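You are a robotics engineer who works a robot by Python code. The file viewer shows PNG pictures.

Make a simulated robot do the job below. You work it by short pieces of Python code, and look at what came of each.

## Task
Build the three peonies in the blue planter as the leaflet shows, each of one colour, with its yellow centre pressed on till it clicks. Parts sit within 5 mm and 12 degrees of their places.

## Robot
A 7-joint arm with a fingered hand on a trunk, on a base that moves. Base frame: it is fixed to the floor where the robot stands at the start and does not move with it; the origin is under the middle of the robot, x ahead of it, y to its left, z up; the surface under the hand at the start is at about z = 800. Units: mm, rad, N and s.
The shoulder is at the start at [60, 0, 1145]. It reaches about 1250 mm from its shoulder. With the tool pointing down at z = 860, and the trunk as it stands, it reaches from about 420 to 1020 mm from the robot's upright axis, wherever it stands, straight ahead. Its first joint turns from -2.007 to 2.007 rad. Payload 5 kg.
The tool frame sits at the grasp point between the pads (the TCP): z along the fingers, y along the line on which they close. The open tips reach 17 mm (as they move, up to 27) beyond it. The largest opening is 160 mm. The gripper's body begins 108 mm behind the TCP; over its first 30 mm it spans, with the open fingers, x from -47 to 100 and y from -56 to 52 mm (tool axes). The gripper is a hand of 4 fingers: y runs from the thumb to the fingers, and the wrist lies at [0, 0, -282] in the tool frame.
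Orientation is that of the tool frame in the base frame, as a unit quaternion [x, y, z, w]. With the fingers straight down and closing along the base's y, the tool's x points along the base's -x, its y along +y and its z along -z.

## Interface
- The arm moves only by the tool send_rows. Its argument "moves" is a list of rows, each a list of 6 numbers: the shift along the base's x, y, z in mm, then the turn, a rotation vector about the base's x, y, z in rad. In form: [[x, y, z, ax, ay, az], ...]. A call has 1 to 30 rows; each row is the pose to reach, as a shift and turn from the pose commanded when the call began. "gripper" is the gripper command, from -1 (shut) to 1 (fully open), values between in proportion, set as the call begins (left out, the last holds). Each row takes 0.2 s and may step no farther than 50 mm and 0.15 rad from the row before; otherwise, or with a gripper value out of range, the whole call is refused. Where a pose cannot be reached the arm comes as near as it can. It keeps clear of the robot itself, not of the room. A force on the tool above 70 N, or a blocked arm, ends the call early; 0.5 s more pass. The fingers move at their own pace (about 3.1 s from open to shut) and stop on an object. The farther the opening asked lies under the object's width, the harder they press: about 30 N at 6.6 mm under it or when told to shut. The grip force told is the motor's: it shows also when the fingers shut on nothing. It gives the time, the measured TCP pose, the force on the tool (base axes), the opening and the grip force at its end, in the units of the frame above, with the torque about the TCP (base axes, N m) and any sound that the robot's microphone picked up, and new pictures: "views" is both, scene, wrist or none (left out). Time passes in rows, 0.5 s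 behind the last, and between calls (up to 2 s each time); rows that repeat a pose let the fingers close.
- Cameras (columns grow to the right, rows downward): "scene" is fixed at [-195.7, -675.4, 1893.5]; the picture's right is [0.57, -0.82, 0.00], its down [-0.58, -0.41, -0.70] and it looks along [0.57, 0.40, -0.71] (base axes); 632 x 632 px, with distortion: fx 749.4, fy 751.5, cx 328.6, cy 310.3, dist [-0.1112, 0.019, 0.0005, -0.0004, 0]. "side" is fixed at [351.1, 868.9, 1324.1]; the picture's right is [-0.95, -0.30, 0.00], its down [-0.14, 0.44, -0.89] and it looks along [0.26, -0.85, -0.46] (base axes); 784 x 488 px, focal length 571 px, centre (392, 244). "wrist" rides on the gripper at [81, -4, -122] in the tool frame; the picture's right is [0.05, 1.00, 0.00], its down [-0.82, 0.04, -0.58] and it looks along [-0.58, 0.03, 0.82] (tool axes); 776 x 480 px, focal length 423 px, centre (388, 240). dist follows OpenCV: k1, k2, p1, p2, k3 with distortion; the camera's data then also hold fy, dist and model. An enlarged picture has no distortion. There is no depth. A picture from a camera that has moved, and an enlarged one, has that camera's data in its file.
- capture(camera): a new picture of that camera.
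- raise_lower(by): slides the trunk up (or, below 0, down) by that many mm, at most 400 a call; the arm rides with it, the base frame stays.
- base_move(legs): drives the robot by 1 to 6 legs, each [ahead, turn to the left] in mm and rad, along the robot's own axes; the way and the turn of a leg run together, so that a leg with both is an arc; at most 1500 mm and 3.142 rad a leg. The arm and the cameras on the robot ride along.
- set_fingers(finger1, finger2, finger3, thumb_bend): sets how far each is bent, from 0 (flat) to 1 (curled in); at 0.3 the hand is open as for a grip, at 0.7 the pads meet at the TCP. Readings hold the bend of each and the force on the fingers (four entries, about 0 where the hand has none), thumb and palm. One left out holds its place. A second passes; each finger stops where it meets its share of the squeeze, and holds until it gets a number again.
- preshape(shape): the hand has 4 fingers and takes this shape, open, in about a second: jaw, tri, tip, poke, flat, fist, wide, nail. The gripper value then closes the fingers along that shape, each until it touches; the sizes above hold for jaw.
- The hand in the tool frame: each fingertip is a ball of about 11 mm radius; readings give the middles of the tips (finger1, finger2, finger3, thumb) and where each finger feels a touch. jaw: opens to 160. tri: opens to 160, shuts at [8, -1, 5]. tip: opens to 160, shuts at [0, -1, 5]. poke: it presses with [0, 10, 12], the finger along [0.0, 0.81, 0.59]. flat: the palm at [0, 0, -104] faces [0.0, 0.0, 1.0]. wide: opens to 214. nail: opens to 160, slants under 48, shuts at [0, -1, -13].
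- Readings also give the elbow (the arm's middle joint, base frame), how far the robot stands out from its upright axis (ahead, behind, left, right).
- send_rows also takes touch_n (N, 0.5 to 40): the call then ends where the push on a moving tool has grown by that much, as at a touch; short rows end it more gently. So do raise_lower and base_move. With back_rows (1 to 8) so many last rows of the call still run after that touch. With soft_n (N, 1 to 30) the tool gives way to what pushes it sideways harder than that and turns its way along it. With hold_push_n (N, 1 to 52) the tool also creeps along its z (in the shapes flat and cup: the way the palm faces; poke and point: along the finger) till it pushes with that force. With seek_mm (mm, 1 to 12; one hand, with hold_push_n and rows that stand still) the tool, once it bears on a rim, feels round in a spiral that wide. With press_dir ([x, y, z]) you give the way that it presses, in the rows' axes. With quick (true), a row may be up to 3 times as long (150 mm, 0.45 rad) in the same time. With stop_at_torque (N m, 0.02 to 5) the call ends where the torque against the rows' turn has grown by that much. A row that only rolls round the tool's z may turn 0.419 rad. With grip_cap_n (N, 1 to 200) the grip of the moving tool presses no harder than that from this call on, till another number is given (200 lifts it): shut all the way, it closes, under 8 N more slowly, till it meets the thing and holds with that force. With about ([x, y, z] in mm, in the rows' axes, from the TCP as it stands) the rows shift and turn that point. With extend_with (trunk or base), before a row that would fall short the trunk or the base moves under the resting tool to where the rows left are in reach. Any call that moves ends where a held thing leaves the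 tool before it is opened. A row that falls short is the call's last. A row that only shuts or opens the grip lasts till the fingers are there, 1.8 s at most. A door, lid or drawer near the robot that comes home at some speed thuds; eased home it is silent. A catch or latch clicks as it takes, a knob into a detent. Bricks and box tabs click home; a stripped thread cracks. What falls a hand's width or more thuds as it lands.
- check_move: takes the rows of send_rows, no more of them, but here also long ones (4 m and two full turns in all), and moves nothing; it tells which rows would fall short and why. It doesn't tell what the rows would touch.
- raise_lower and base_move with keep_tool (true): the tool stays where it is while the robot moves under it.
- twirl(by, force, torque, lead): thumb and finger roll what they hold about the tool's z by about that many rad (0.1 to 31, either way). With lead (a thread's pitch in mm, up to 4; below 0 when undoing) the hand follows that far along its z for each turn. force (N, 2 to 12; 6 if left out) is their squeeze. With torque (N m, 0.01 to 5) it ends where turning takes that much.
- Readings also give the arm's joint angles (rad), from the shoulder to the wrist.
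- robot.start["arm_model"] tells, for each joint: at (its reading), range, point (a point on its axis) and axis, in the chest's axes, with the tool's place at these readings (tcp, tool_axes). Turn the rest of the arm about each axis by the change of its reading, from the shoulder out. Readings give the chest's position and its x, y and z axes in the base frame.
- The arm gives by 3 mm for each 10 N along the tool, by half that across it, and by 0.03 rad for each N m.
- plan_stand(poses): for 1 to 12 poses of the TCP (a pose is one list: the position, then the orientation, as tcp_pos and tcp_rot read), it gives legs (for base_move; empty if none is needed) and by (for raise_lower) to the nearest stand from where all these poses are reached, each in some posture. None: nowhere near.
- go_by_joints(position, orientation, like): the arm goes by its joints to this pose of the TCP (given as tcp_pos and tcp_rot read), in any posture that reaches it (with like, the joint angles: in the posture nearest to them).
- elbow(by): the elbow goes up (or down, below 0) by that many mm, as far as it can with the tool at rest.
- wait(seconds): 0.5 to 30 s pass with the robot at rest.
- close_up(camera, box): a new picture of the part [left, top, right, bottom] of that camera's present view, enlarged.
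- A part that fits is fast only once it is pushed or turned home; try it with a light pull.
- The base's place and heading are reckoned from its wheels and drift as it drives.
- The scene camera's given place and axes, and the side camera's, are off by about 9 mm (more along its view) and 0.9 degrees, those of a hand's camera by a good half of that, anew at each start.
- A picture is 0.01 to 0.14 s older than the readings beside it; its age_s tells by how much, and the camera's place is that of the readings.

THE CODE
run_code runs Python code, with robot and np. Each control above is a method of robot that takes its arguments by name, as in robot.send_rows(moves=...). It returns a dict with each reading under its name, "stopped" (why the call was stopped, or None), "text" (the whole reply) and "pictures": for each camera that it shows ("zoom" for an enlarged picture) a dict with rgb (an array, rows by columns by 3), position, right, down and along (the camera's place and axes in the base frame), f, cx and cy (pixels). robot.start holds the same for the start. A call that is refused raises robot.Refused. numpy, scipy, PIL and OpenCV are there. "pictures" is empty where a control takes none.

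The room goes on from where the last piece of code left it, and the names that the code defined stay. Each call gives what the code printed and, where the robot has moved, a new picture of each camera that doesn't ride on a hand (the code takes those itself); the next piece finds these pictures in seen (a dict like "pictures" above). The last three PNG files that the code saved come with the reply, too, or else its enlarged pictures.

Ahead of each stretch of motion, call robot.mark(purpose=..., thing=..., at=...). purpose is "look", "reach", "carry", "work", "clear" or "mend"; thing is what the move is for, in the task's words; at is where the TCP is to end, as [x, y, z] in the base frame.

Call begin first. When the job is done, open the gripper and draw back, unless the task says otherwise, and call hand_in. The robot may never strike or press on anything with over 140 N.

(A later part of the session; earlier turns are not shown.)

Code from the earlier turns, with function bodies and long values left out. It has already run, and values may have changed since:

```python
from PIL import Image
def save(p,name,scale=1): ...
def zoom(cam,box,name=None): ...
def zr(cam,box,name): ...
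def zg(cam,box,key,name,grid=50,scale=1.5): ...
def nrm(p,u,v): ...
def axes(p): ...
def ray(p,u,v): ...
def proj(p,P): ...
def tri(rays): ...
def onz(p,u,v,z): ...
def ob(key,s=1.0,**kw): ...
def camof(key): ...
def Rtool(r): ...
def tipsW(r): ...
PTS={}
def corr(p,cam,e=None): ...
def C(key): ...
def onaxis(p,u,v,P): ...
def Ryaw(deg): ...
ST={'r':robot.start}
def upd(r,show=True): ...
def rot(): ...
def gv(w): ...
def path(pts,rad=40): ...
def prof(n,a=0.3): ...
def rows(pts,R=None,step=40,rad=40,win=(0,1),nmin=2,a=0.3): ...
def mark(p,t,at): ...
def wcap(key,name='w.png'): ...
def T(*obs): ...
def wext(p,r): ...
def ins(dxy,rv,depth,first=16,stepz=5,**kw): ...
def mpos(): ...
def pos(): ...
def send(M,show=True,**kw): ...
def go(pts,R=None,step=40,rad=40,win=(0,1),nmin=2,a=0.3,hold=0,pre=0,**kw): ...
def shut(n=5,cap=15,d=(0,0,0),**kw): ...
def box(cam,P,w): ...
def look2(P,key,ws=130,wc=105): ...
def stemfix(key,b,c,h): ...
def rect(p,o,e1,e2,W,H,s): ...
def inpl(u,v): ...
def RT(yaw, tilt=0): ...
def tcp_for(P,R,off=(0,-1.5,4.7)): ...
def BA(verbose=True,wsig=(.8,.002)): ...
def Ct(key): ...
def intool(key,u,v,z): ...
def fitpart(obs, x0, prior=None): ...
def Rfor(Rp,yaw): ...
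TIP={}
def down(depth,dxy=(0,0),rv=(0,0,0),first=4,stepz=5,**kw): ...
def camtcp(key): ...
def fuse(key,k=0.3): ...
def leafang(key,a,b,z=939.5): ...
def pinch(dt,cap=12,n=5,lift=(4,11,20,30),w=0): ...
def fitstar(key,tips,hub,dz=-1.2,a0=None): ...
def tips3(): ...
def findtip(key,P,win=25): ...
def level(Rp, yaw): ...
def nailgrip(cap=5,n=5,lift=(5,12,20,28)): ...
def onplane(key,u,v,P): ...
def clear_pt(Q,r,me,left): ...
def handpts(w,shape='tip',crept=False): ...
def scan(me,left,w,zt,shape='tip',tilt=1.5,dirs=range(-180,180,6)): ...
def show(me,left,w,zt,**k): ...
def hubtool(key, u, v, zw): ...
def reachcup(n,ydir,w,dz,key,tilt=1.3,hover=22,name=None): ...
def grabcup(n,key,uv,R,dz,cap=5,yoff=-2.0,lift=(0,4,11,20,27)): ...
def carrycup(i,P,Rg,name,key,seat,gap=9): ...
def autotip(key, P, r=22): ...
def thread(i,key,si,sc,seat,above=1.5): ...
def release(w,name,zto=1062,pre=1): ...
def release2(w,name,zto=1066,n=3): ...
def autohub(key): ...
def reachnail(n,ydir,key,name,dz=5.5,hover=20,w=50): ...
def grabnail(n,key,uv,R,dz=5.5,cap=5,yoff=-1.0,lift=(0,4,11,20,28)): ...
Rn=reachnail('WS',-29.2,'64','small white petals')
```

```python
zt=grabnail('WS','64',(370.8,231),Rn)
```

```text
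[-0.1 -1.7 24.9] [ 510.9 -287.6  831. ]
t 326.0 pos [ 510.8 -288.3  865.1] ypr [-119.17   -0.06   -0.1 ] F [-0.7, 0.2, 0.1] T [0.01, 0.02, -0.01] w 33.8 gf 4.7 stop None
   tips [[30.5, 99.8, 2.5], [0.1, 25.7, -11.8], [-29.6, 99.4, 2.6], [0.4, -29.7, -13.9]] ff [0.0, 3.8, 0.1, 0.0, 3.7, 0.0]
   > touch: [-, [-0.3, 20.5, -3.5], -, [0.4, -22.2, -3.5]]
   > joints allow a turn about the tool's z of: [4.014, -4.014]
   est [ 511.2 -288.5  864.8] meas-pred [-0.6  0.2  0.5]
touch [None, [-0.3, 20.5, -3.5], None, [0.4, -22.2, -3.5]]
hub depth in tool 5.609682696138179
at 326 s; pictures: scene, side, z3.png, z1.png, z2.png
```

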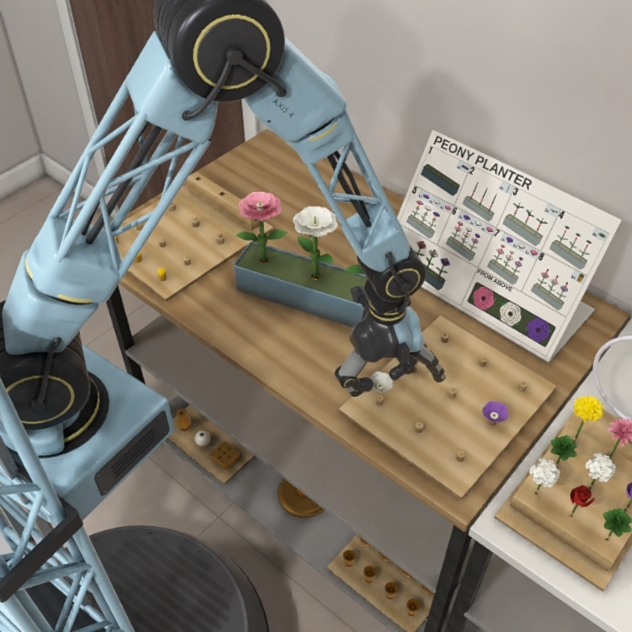

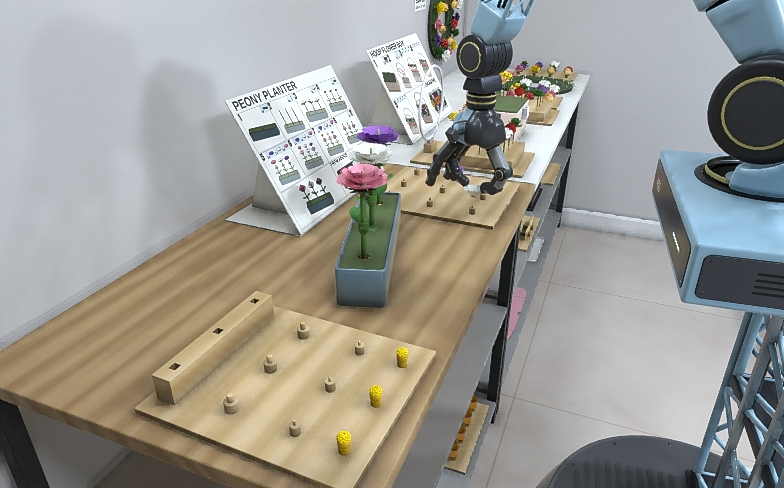

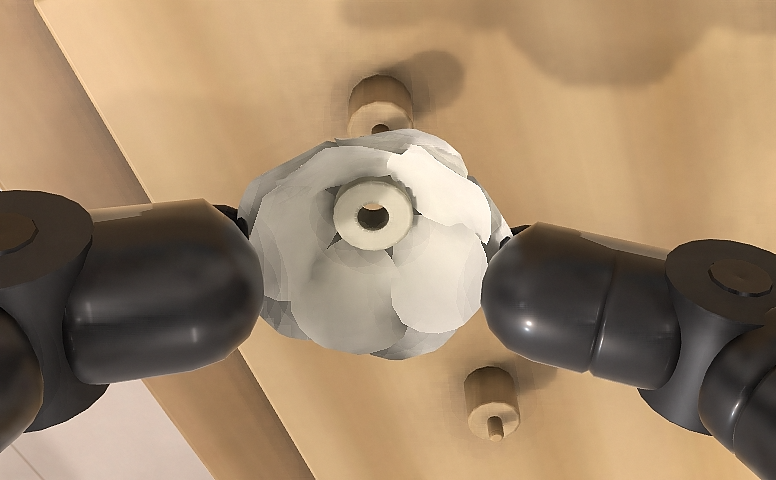

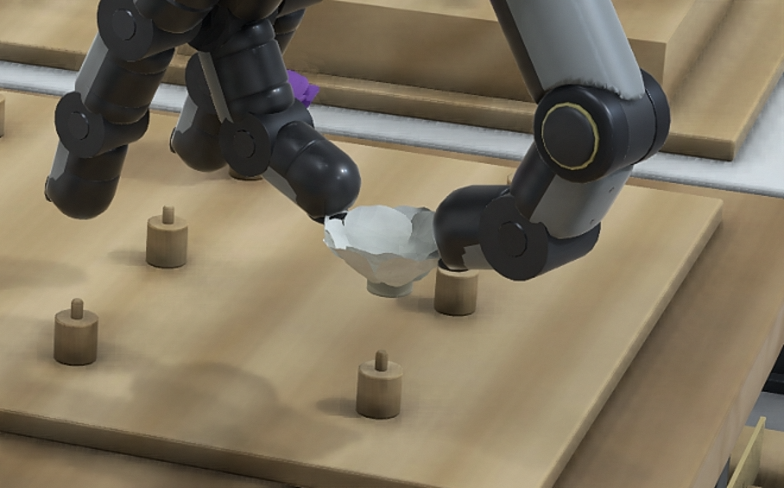

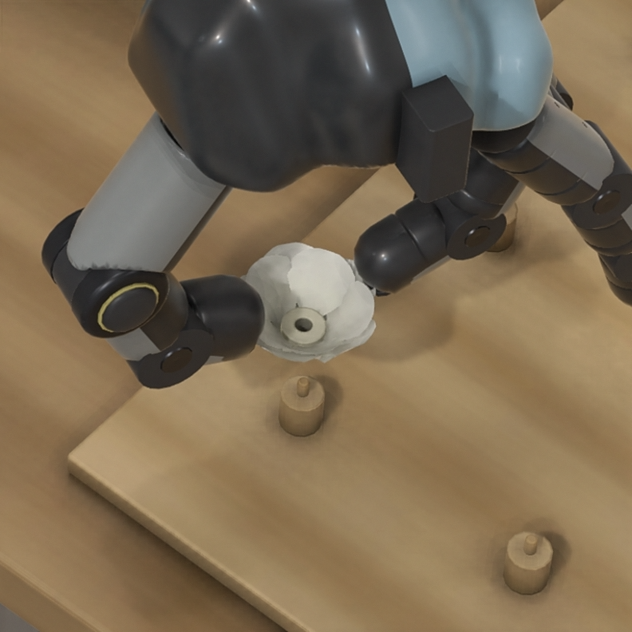

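```python
P=intool('w_64ga',373,213.3,7.6); print(P)
carrycup(2,P,RT(-100.5,0),'small white petals','65',1013,gap=8)
print(ST['r']['touch'])
```

```text
[ 0.79072871 -1.18531488  7.6       ]
t 330.5 pos [ 661.1  -38.1 1045.7] ypr [-100.71    0.15    0.18] F [0.6, 0.7, -0.8] T [0.04, 0.04, 0.03] w 33.8 gf 5.0 stop None
   tips [[30.5, 99.8, 2.5], [0.1, 25.7, -11.8], [-29.6, 99.4, 2.6], [0.4, -29.7, -13.9]] ff [0.0, 4.1, 0.0, 0.1, 3.9, 0.0]
   > touch: [-, [0.7, 19.7, -4.0], -, [-0.5, -22.3, -4.1]]
   > joints allow a turn about the tool's z of: [3.84, -4.014]
   est [ 661.2  -38.5 1045.4] meas-pred [-0.2  1.   0.7]
tip [393.45262659 261.67558579] [318.65372898 331.98146271]
hub aim [392.83068663 211.03445263] [318.2461973  293.52129551]
[None, [0.7, 19.7, -4.0], None, [-0.5, -22.3, -4.1]]
at 330 s; pictures: scene, side, z1.png, z2.png, z3.png
```

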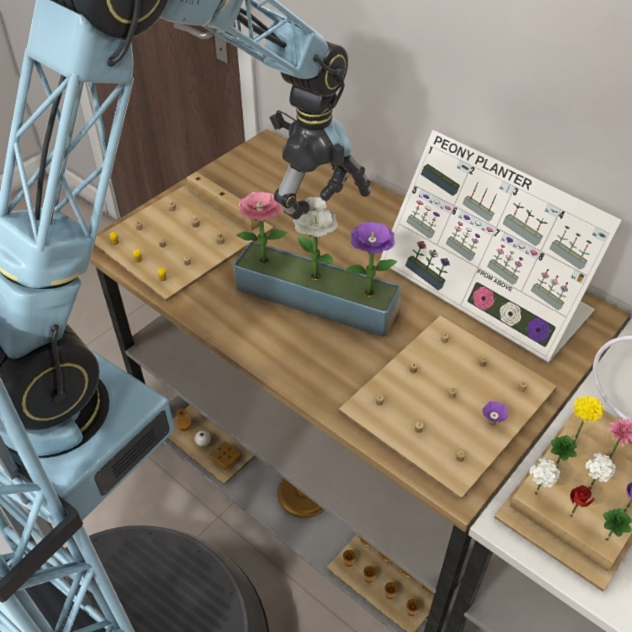

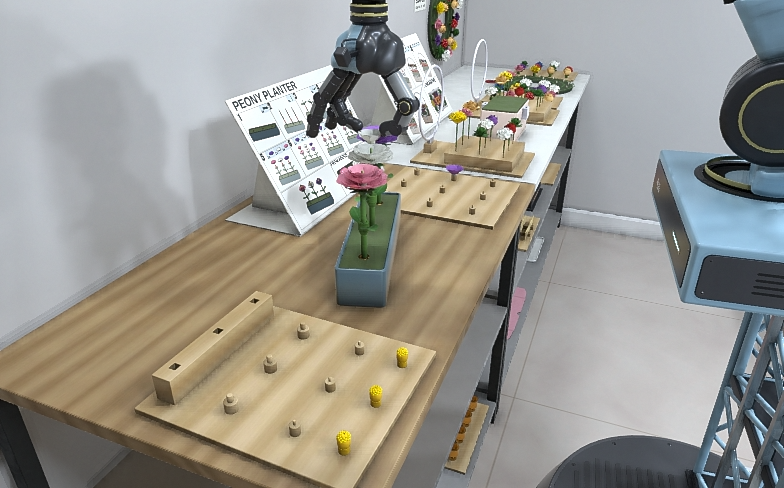

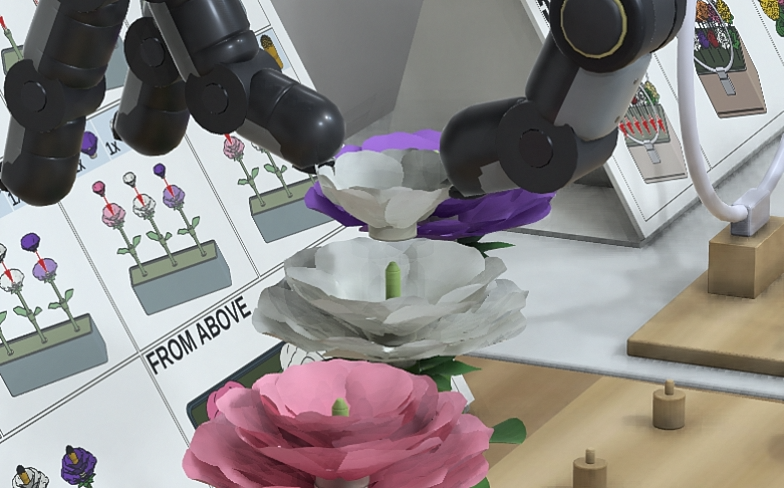

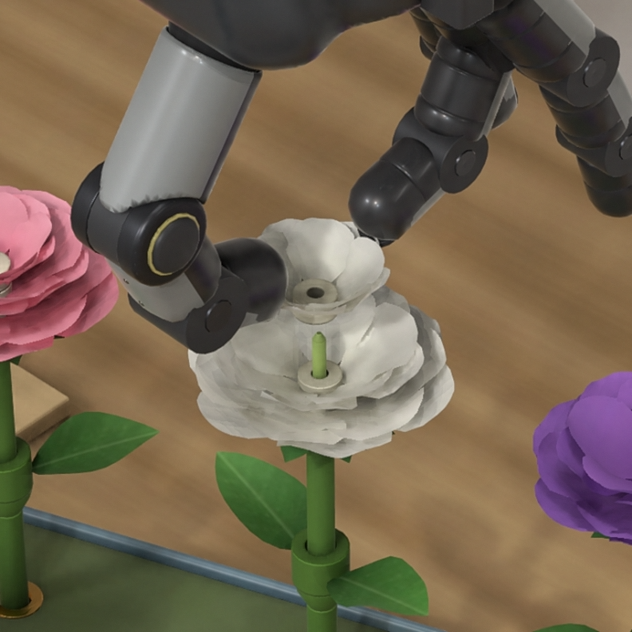

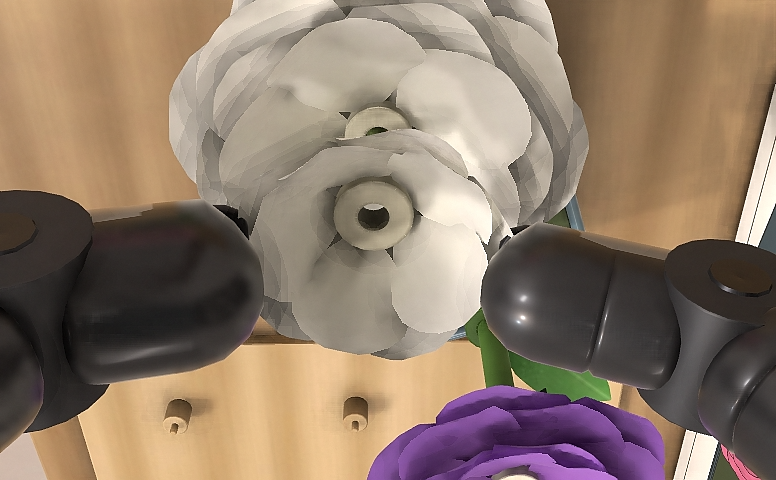

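```python
thread(2,'65',(392.3,210.3),(315.3,292.7),1013,above=2.0)
print(ST['r']['touch'])
```

```text
(array([ 660. ,  -37.3, 1037.7]), array([0.19, 0.19])) [ 0.3 -0.8] in tool [ 0.9 -1.4  7.7]
t 332.2 pos [ 661.   -40.2 1022.3] ypr [-100.71    0.15    0.18] F [0.2, 0.3, 0.4] T [0.0, 0.02, 0.0] w 33.8 gf 5.0 stop None
   tips [[30.5, 99.8, 2.5], [0.1, 25.7, -11.8], [-29.6, 99.4, 2.6], [0.4, -29.7, -13.9]] ff [0.0, 4.2, 0.0, 0.0, 3.8, 0.0]
   > touch: [-, [0.0, 19.3, -4.2], -, [0.1, -22.0, -3.7]]
   > joints allow a turn about the tool's z of: [3.84, -4.014]
   est [ 661.3  -39.6 1022.6] meas-pred [-0.5 -0.9 -0.4]
went [  0.1  -1.1 -22.8]
[None, [0.0, 19.3, -4.2], None, [0.1, -22.0, -3.7]]
at 332 s; pictures: scene, side, z1.png, z2.png, z3.png
```

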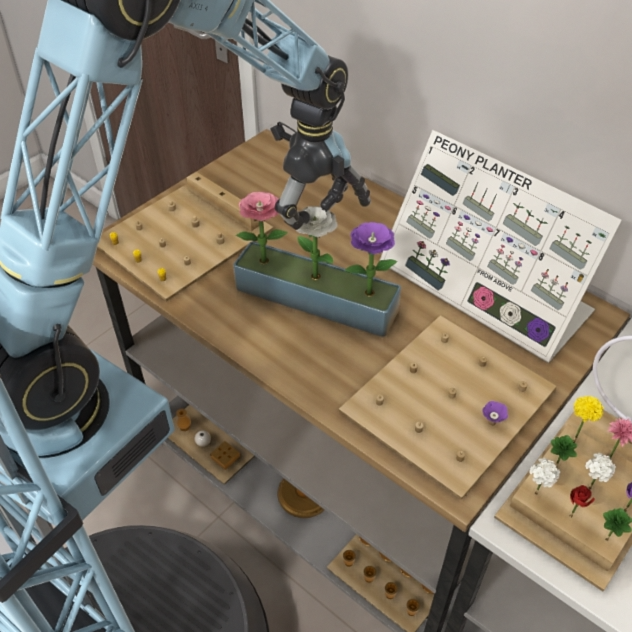

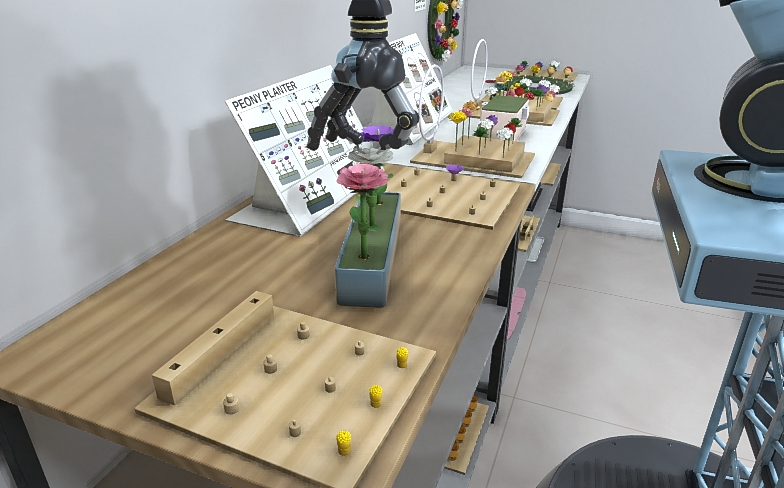

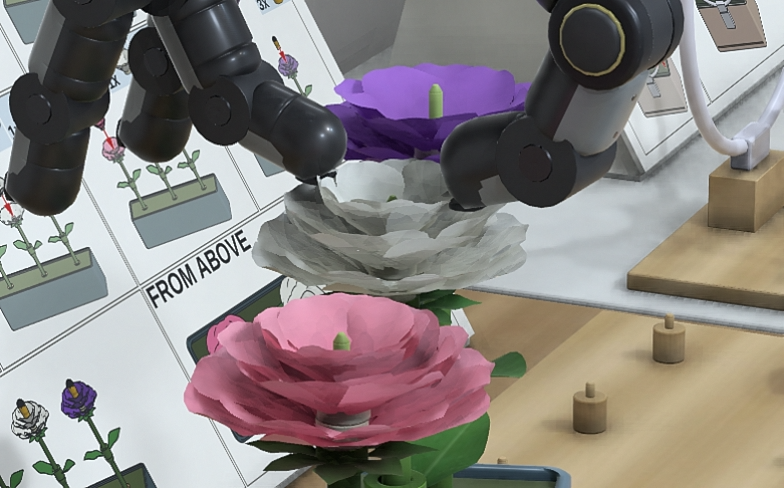

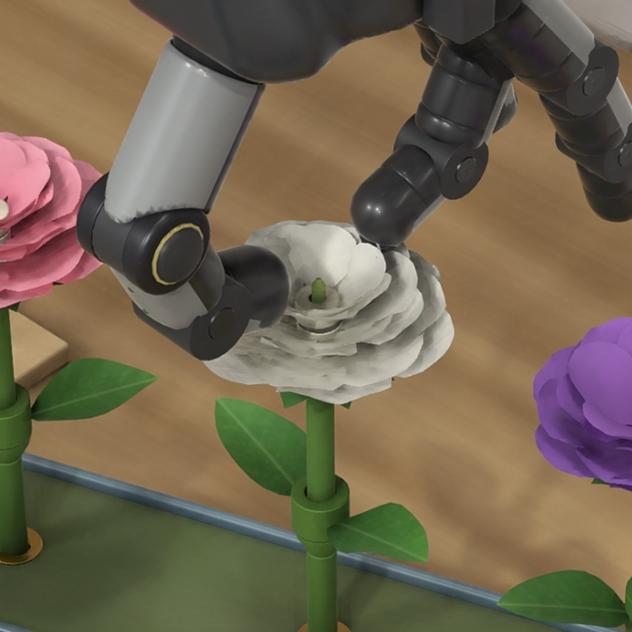

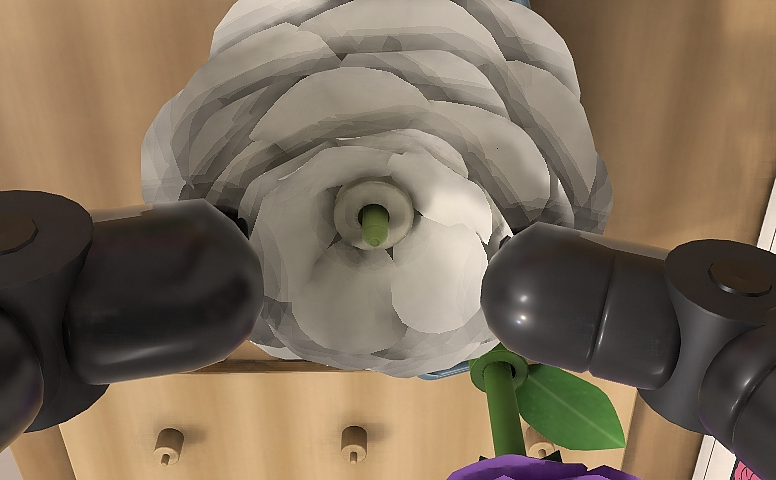

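```python
release(50,'small white petals',zto=1062)
Rn=reachnail('VS',-29.2,'66','small purple petals')
look2(TIP[2]+[0,0,-15],'66e')
zg('wrist',[200,80,580,315],'w_66a','z3.png',scale=1);
```

```text
t 338.7 pos [ 589.2 -475.5  856.2] ypr [-118.82    0.16    0.04] F [-0.5, -0.7, -0.8] T [-0.01, -0.01, 0.01] w 49.7 gf 0.1 stop None
   tips [[30.1, 124.4, -14.8], [-0.4, 35.8, -9.5], [-29.9, 125.2, -15.4], [-0.1, -37.6, -12.0]] ff [0.0, 0.1, 0.0, 0.1, 0.0, 0.0]
   > joints allow a turn about the tool's z of: [4.014, -3.491]
   est [ 589.5 -475.9  856.3] meas-pred [-0.9  0.9 -0.3]
   fused [ 589.9 -475.8  856.8] cam [ 590.6 -475.5  857.9]
[377.73674984 225.23119137]
at 339 s; pictures: scene, side, z1.png, z2.png, z3.png
```

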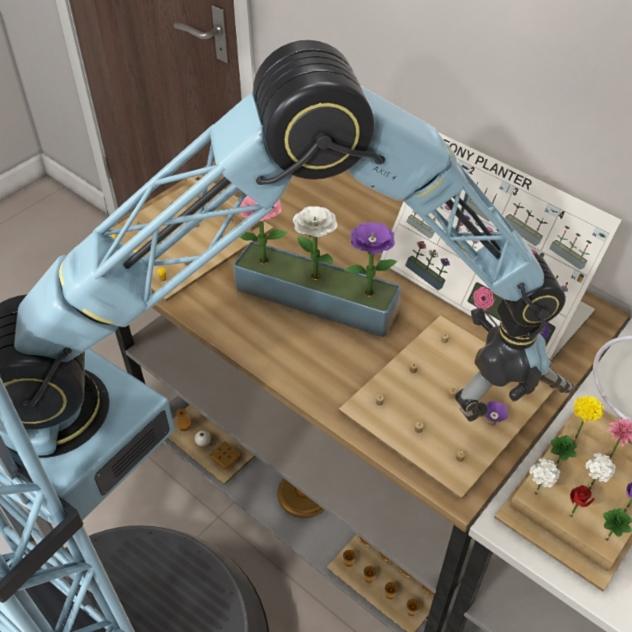

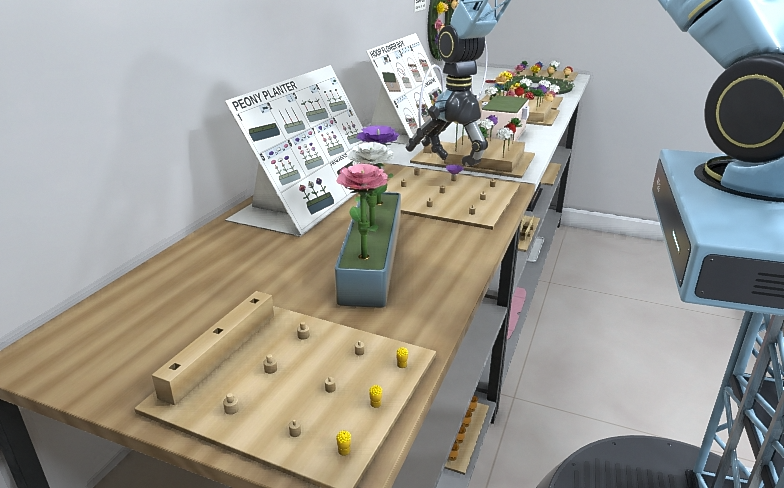

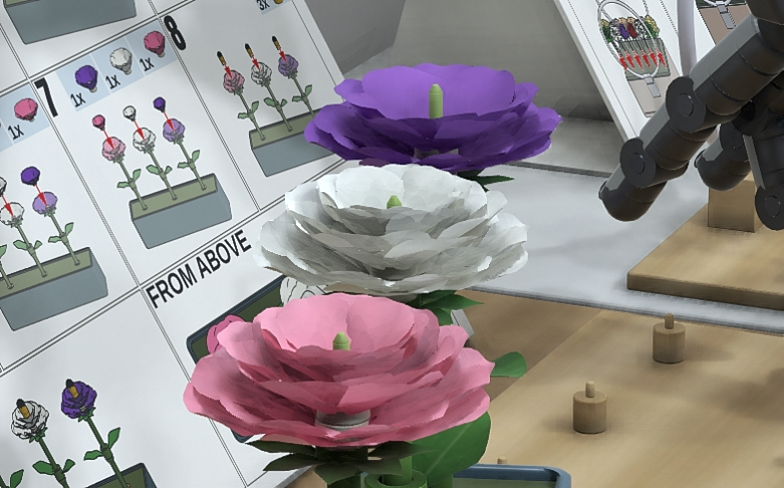

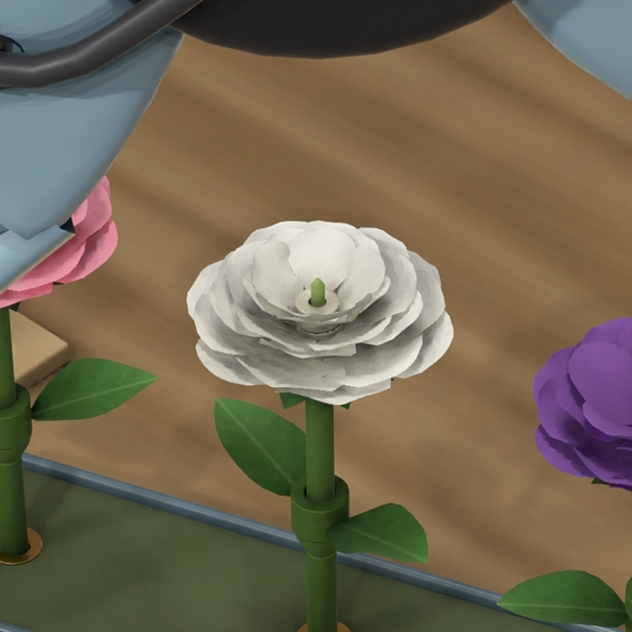

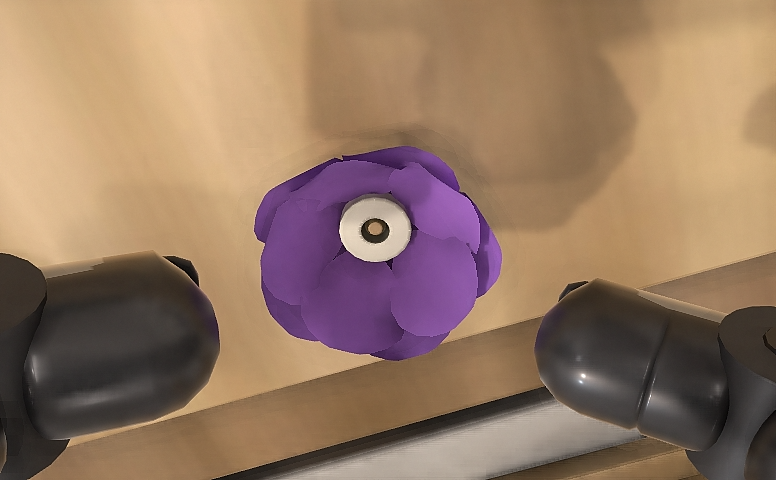

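```python
zt=grabnail('VS','66',(375.3,228.7),Rn)
```

```text
[-0.1 -0.8 25.8] [ 589.  -475.4  831. ]
t 341.9 pos [ 589.  -476.1  864.3] ypr [-119.17    0.16    0.04] F [-0.5, -0.6, -0.5] T [0.01, 0.02, -0.03] w 33.2 gf 5.2 stop None
   tips [[29.8, 100.2, 2.0], [-0.1, 26.0, -11.8], [-29.3, 103.4, 0.4], [0.2, -30.4, -13.8]] ff [0.0, 4.7, 0.0, 0.0, 4.5, 0.1]
   > touch: [-, [0.1, 20.2, -3.9], -, [-0.2, -22.3, -4.0]]
   > joints allow a turn about the tool's z of: [4.014, -3.491]
   est [ 589.2 -476.   864.2] meas-pred [-0.4 -0.1  0.1]
touch [None, [0.1, 20.2, -3.9], None, [-0.2, -22.3, -4.0]]
hub depth in tool 5.22805852151771
at 342 s; pictures: scene, side, z3.png, z1.png, z2.png
```

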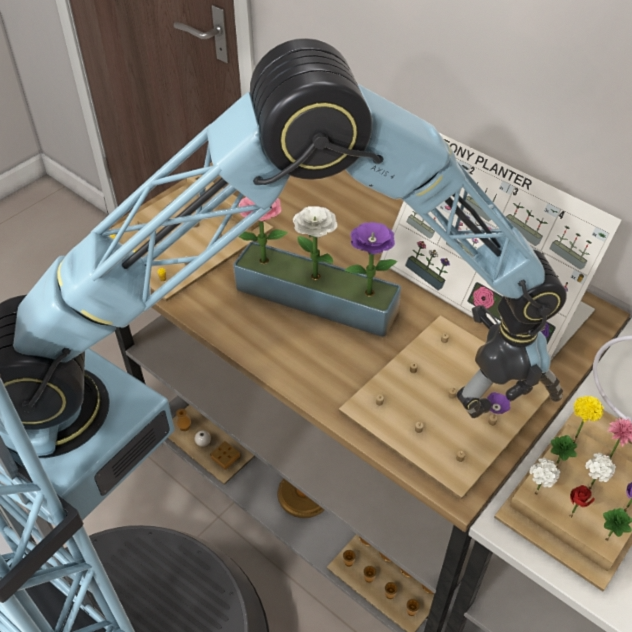

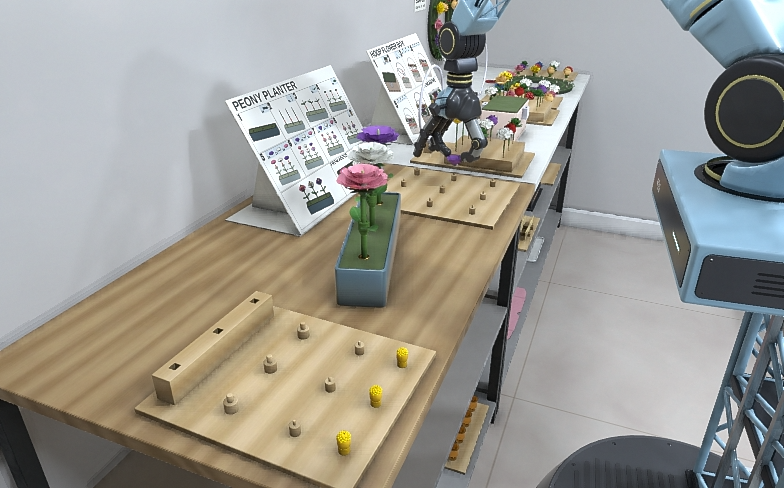

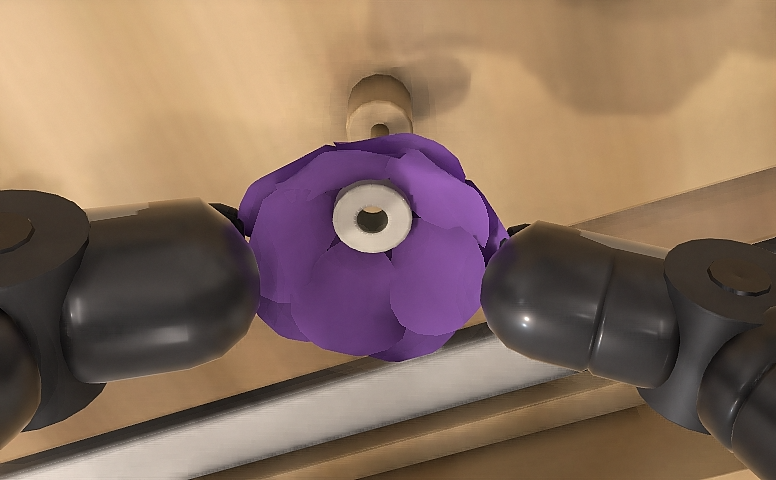

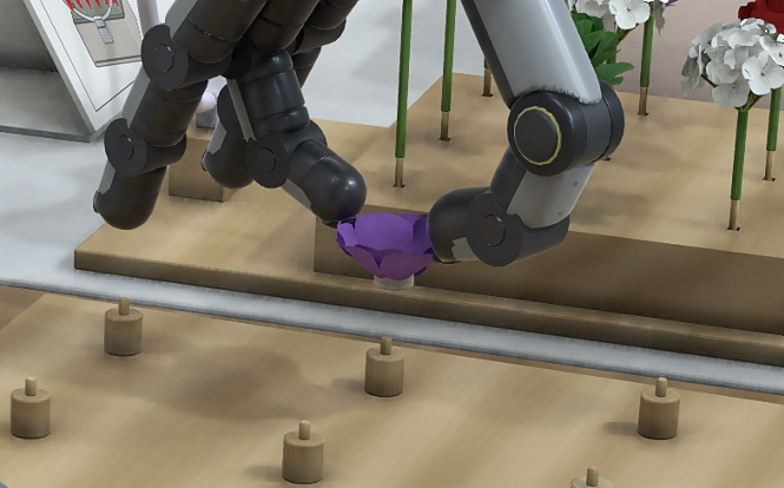

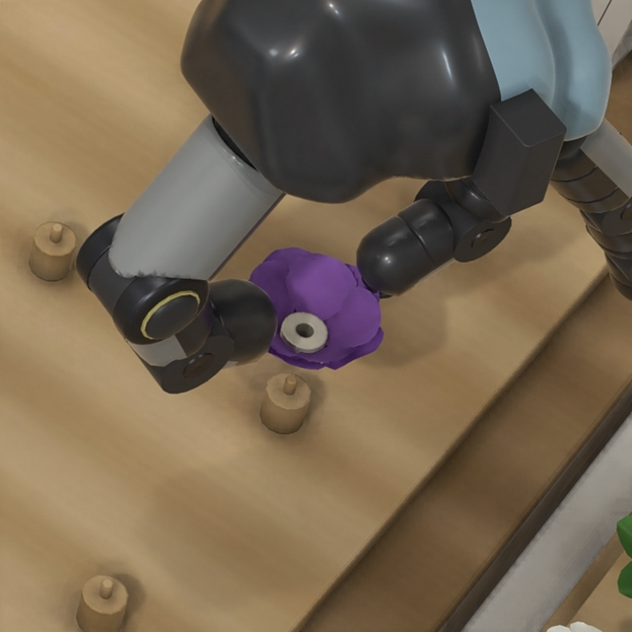

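```python
P=intool('w_66ga',372.3,216.5,7.6); print(P)
carrycup(3,P,RT(-100.5,0),'small purple petals','67',1013,gap=8)
print(ST['r']['touch'])
```

```text
[ 0.13175203 -1.27719327  7.6       ]
t 346.6 pos [ 684.4 -149.6 1044.3] ypr [-100.71   -0.26    0.22] F [-0.7, -0.1, -1.4] T [0.02, 0.0, 0.03] w 33.1 gf 5.5 stop None
   tips [[29.8, 100.2, 2.0], [0.1, 26.9, -10.9], [-30.2, 100.4, 2.1], [0.0, -30.0, -13.9]] ff [0.1, 4.2, 0.0, 0.0, 4.5, 0.0]
   > touch: [-, [-0.2, 21.2, -3.0], -, [0.3, -21.8, -4.2]]
   > joints allow a turn about the tool's z of: [3.84, -3.84]
   est [ 684.6 -149.9 1044.6] meas-pred [-0.4  0.8 -0.8]
tip [394.14771887 258.59903298] [316.85189135 327.43078767]
hub aim [393.85690096 211.96627876] [319.25502092 288.86685785]
[None, [-0.2, 21.2, -3.0], None, [0.3, -21.8, -4.2]]
at 347 s; pictures: scene, side, z1.png, z2.png, z3.png
```

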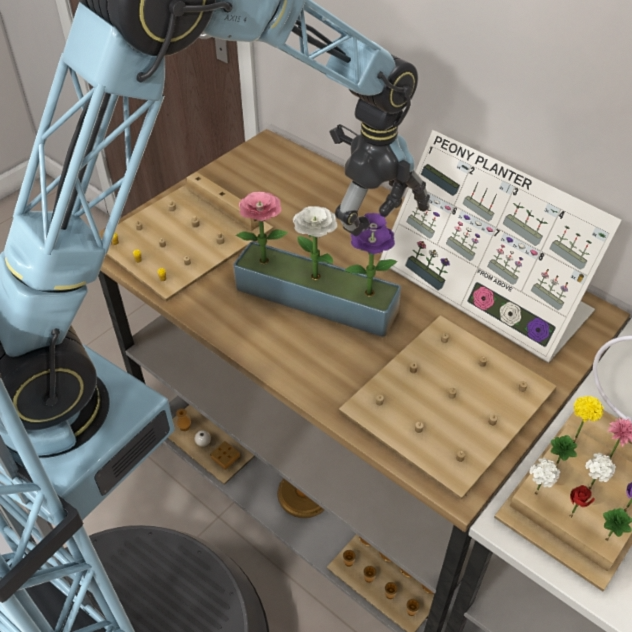

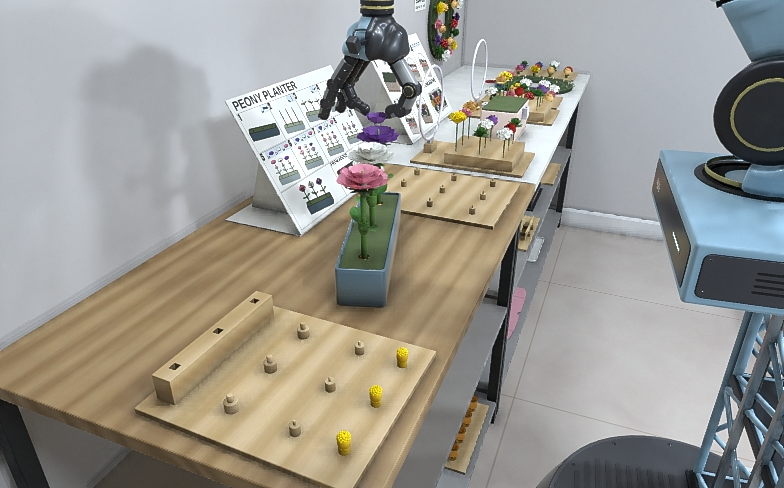

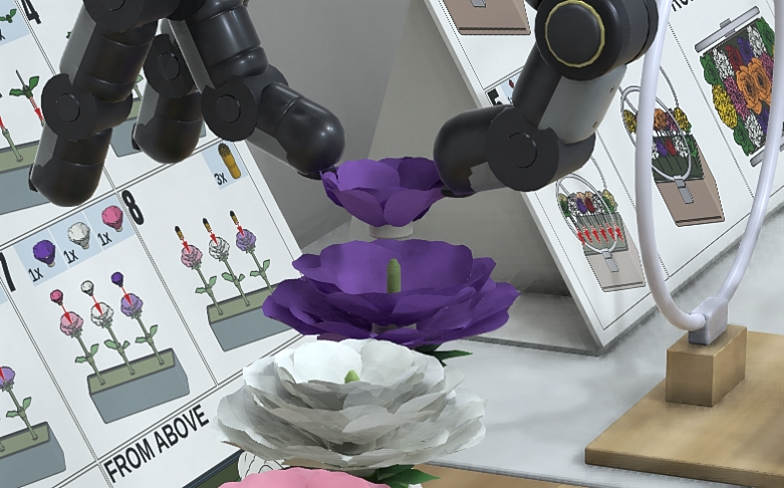

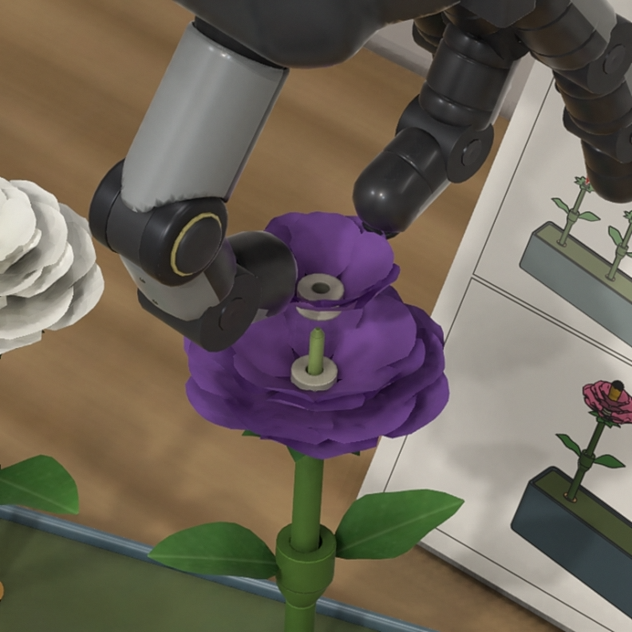

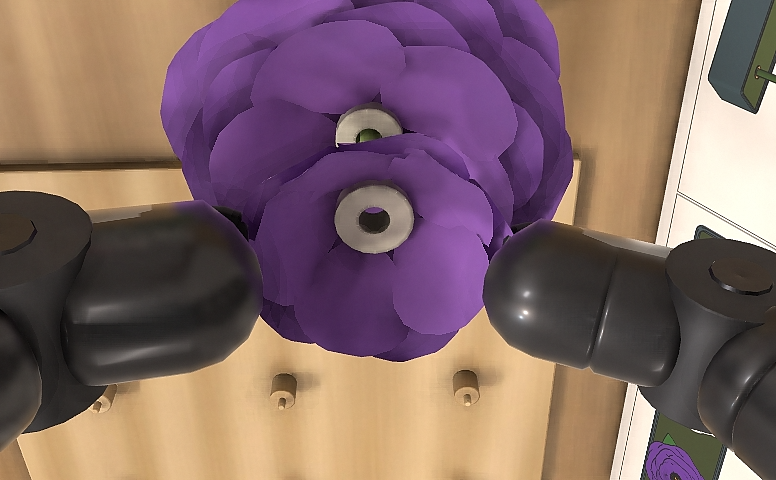

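```python
thread(3,'67',(391.2,212.3),(320,288.5),1013,above=2.0)
print(ST['r']['touch'])
```

```text
(array([ 684.3, -149.9, 1037.3]), array([0.15, 0.15])) [-0.7 -0.1] in tool [-0.1 -0.3  7.3]
t 348.3 pos [ 684.3 -150.4 1022. ] ypr [-100.71   -0.35    0.29] F [0.1, -0.6, -1.4] T [0.0, 0.01, -0.02] w 33.1 gf 5.2 stop None
   tips [[29.8, 100.2, 2.0], [0.1, 26.9, -10.9], [-30.2, 100.4, 2.1], [0.0, -30.0, -13.9]] ff [0.0, 4.2, 0.1, 0.0, 4.5, 0.0]
   > touch: [-, [0.3, 21.4, -2.7], -, [0.3, -22.7, -4.1]]
   > joints allow a turn about the tool's z of: [3.84, -3.84]
   est [ 684.  -150.1 1022.2] meas-pred [ 0.4 -0.4 -0.3]
went [ -0.6  -0.2 -22.4]
[None, [0.3, 21.4, -2.7], None, [0.3, -22.7, -4.1]]
at 348 s; pictures: scene, side, z1.png, z2.png, z3.png
```

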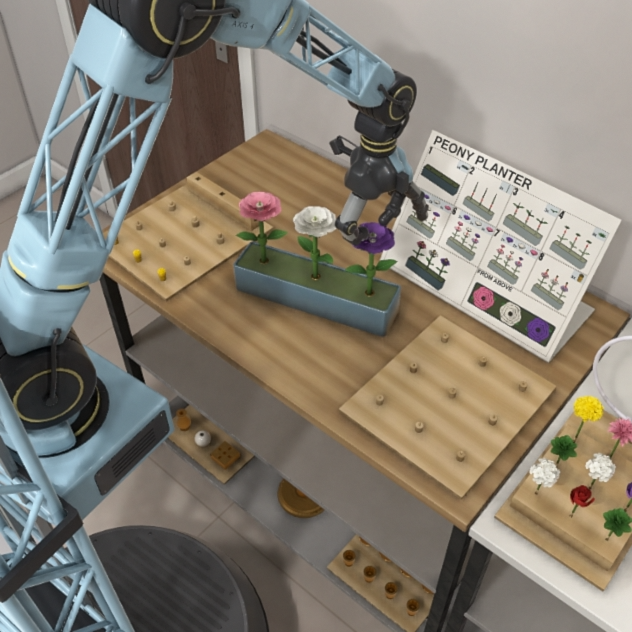

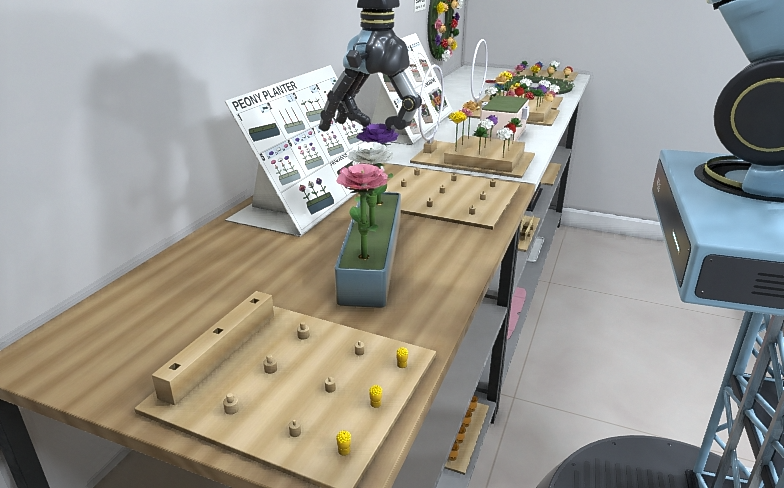

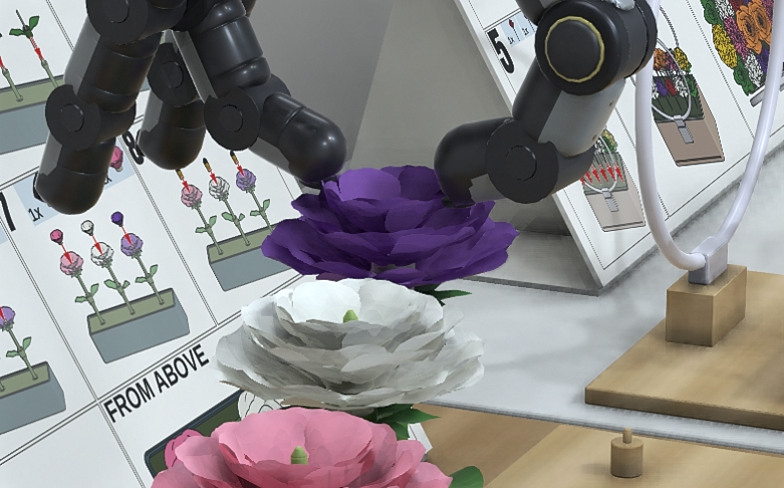

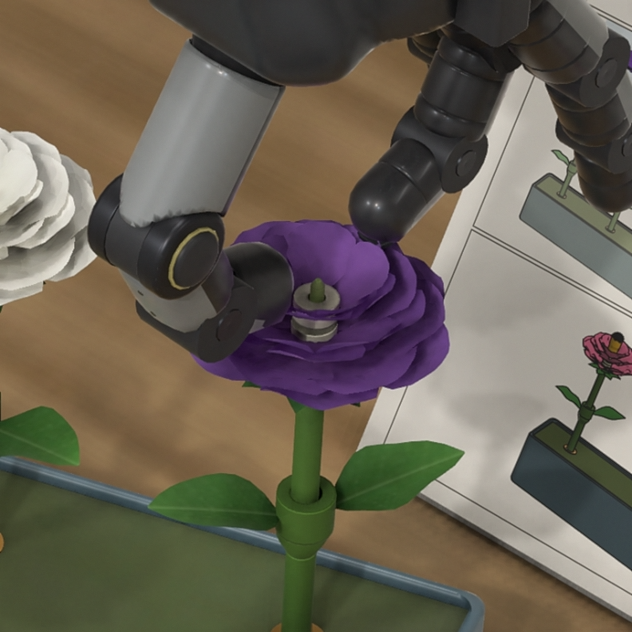

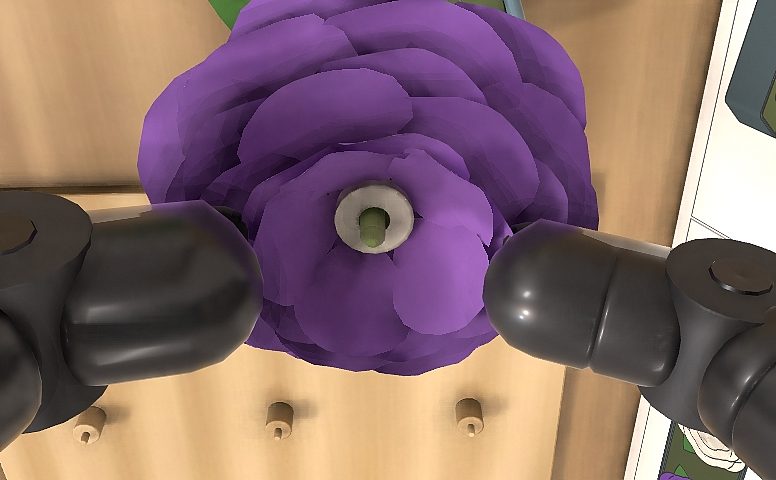

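```python
release(50,'small purple petals',zto=1066)
look2(TIP[3]+[0,0,-15],'68')
zg('side',box('side',[529,339,820],130),'si_68c','z3.png',scale=1);
```

```text
at 350 s; pictures: scene, side, z1.png, z2.png, z3.png
```

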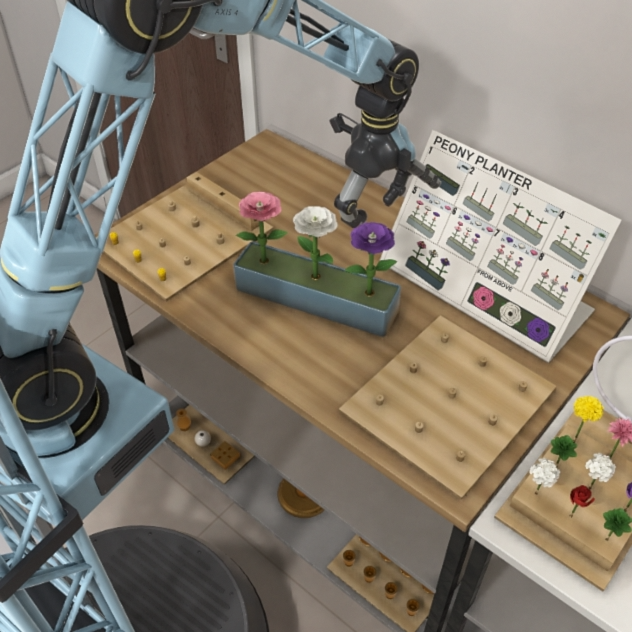

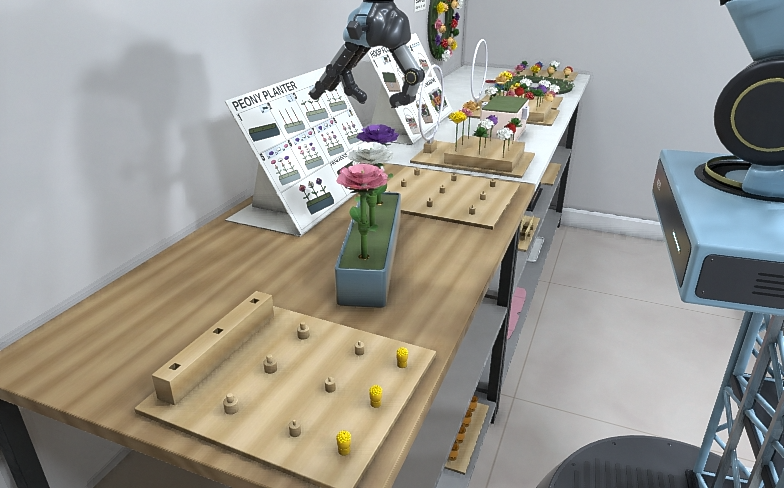

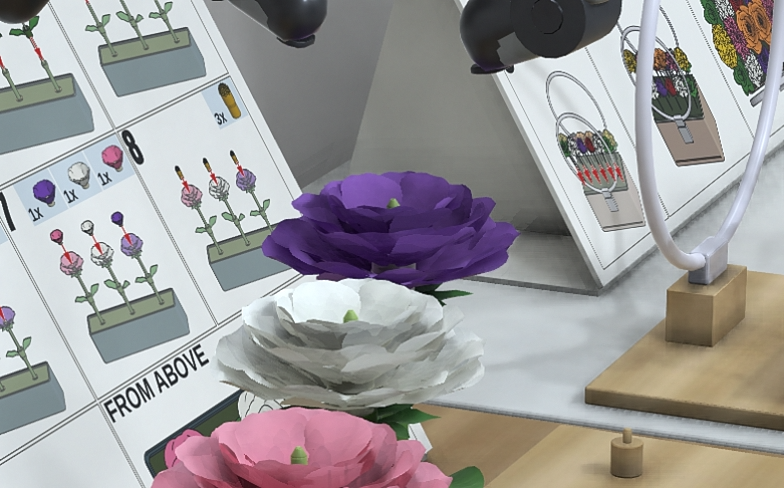

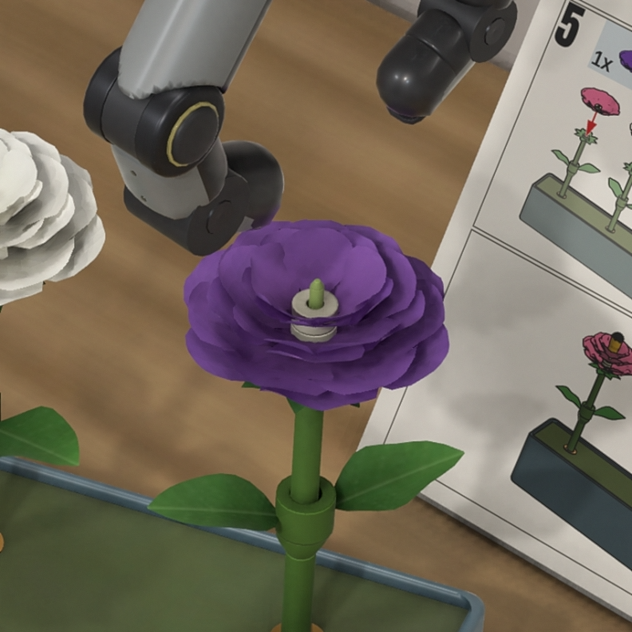

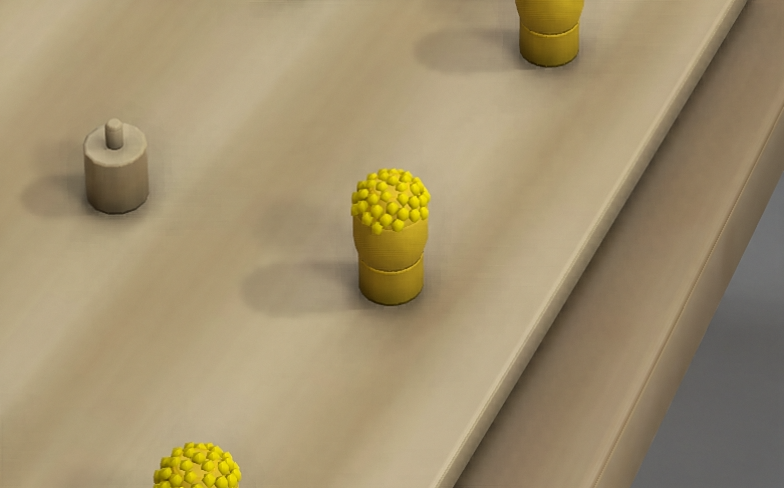

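```python
zg('side',box('side',[540.9,423.1,820],70),'si_69','z1.png',scale=1)
zg('scene',box('scene',[529.7,339.2,820],90),'sc_69','z2.png',scale=1)
for n in ['C1','C2','C3']:
    V=PTS[n]
    for z in [806,808,816,826,833.4]:
        print(n,z,proj(C('si_69'),[V[0],V[1],z]).round(1),proj(C('sc_69'),[V[0],V[1],z]).round(1))
print(C('si_69')['f'],np.linalg.norm(C('si_69')['position']-PTS['C1']))
```

```text
C1 806 [396.5 343.2] [164.3 227.5]
C1 808 [395.8 329.4] [163.  222.8]
C1 816 [393.2 273.8] [158.  203.9]
C1 826 [390.  203.4] [151.6 180.1]
C1 833.4 [387.5 150.7] [146.9 162.4]
C2 806 [ 749.3 -181.2] [326.2 349.3]
C2 808 [ 749.2 -194.4] [325.  344.6]
C2 816 [ 748.6 -247.4] [320.4 325.7]
C2 826 [ 747.9 -314.4] [314.6 301.9]
C2 833.4 [ 747.3 -364.6] [310.3 284.1]
C3 806 [1042.2 -616.7] [496.4 477.3]
C3 808 [1042.4 -629.3] [495.4 472.6]
C3 816 [1043.3 -679.8] [491.3 453.7]
C3 826 [1044.3 -743.5] [486.2 429.9]
C3 833.4 [1045.1 -791.2] [482.3 412.1]
6393.0 692.8416839402805
at 350 s; pictures: z1.png, z2.png
```

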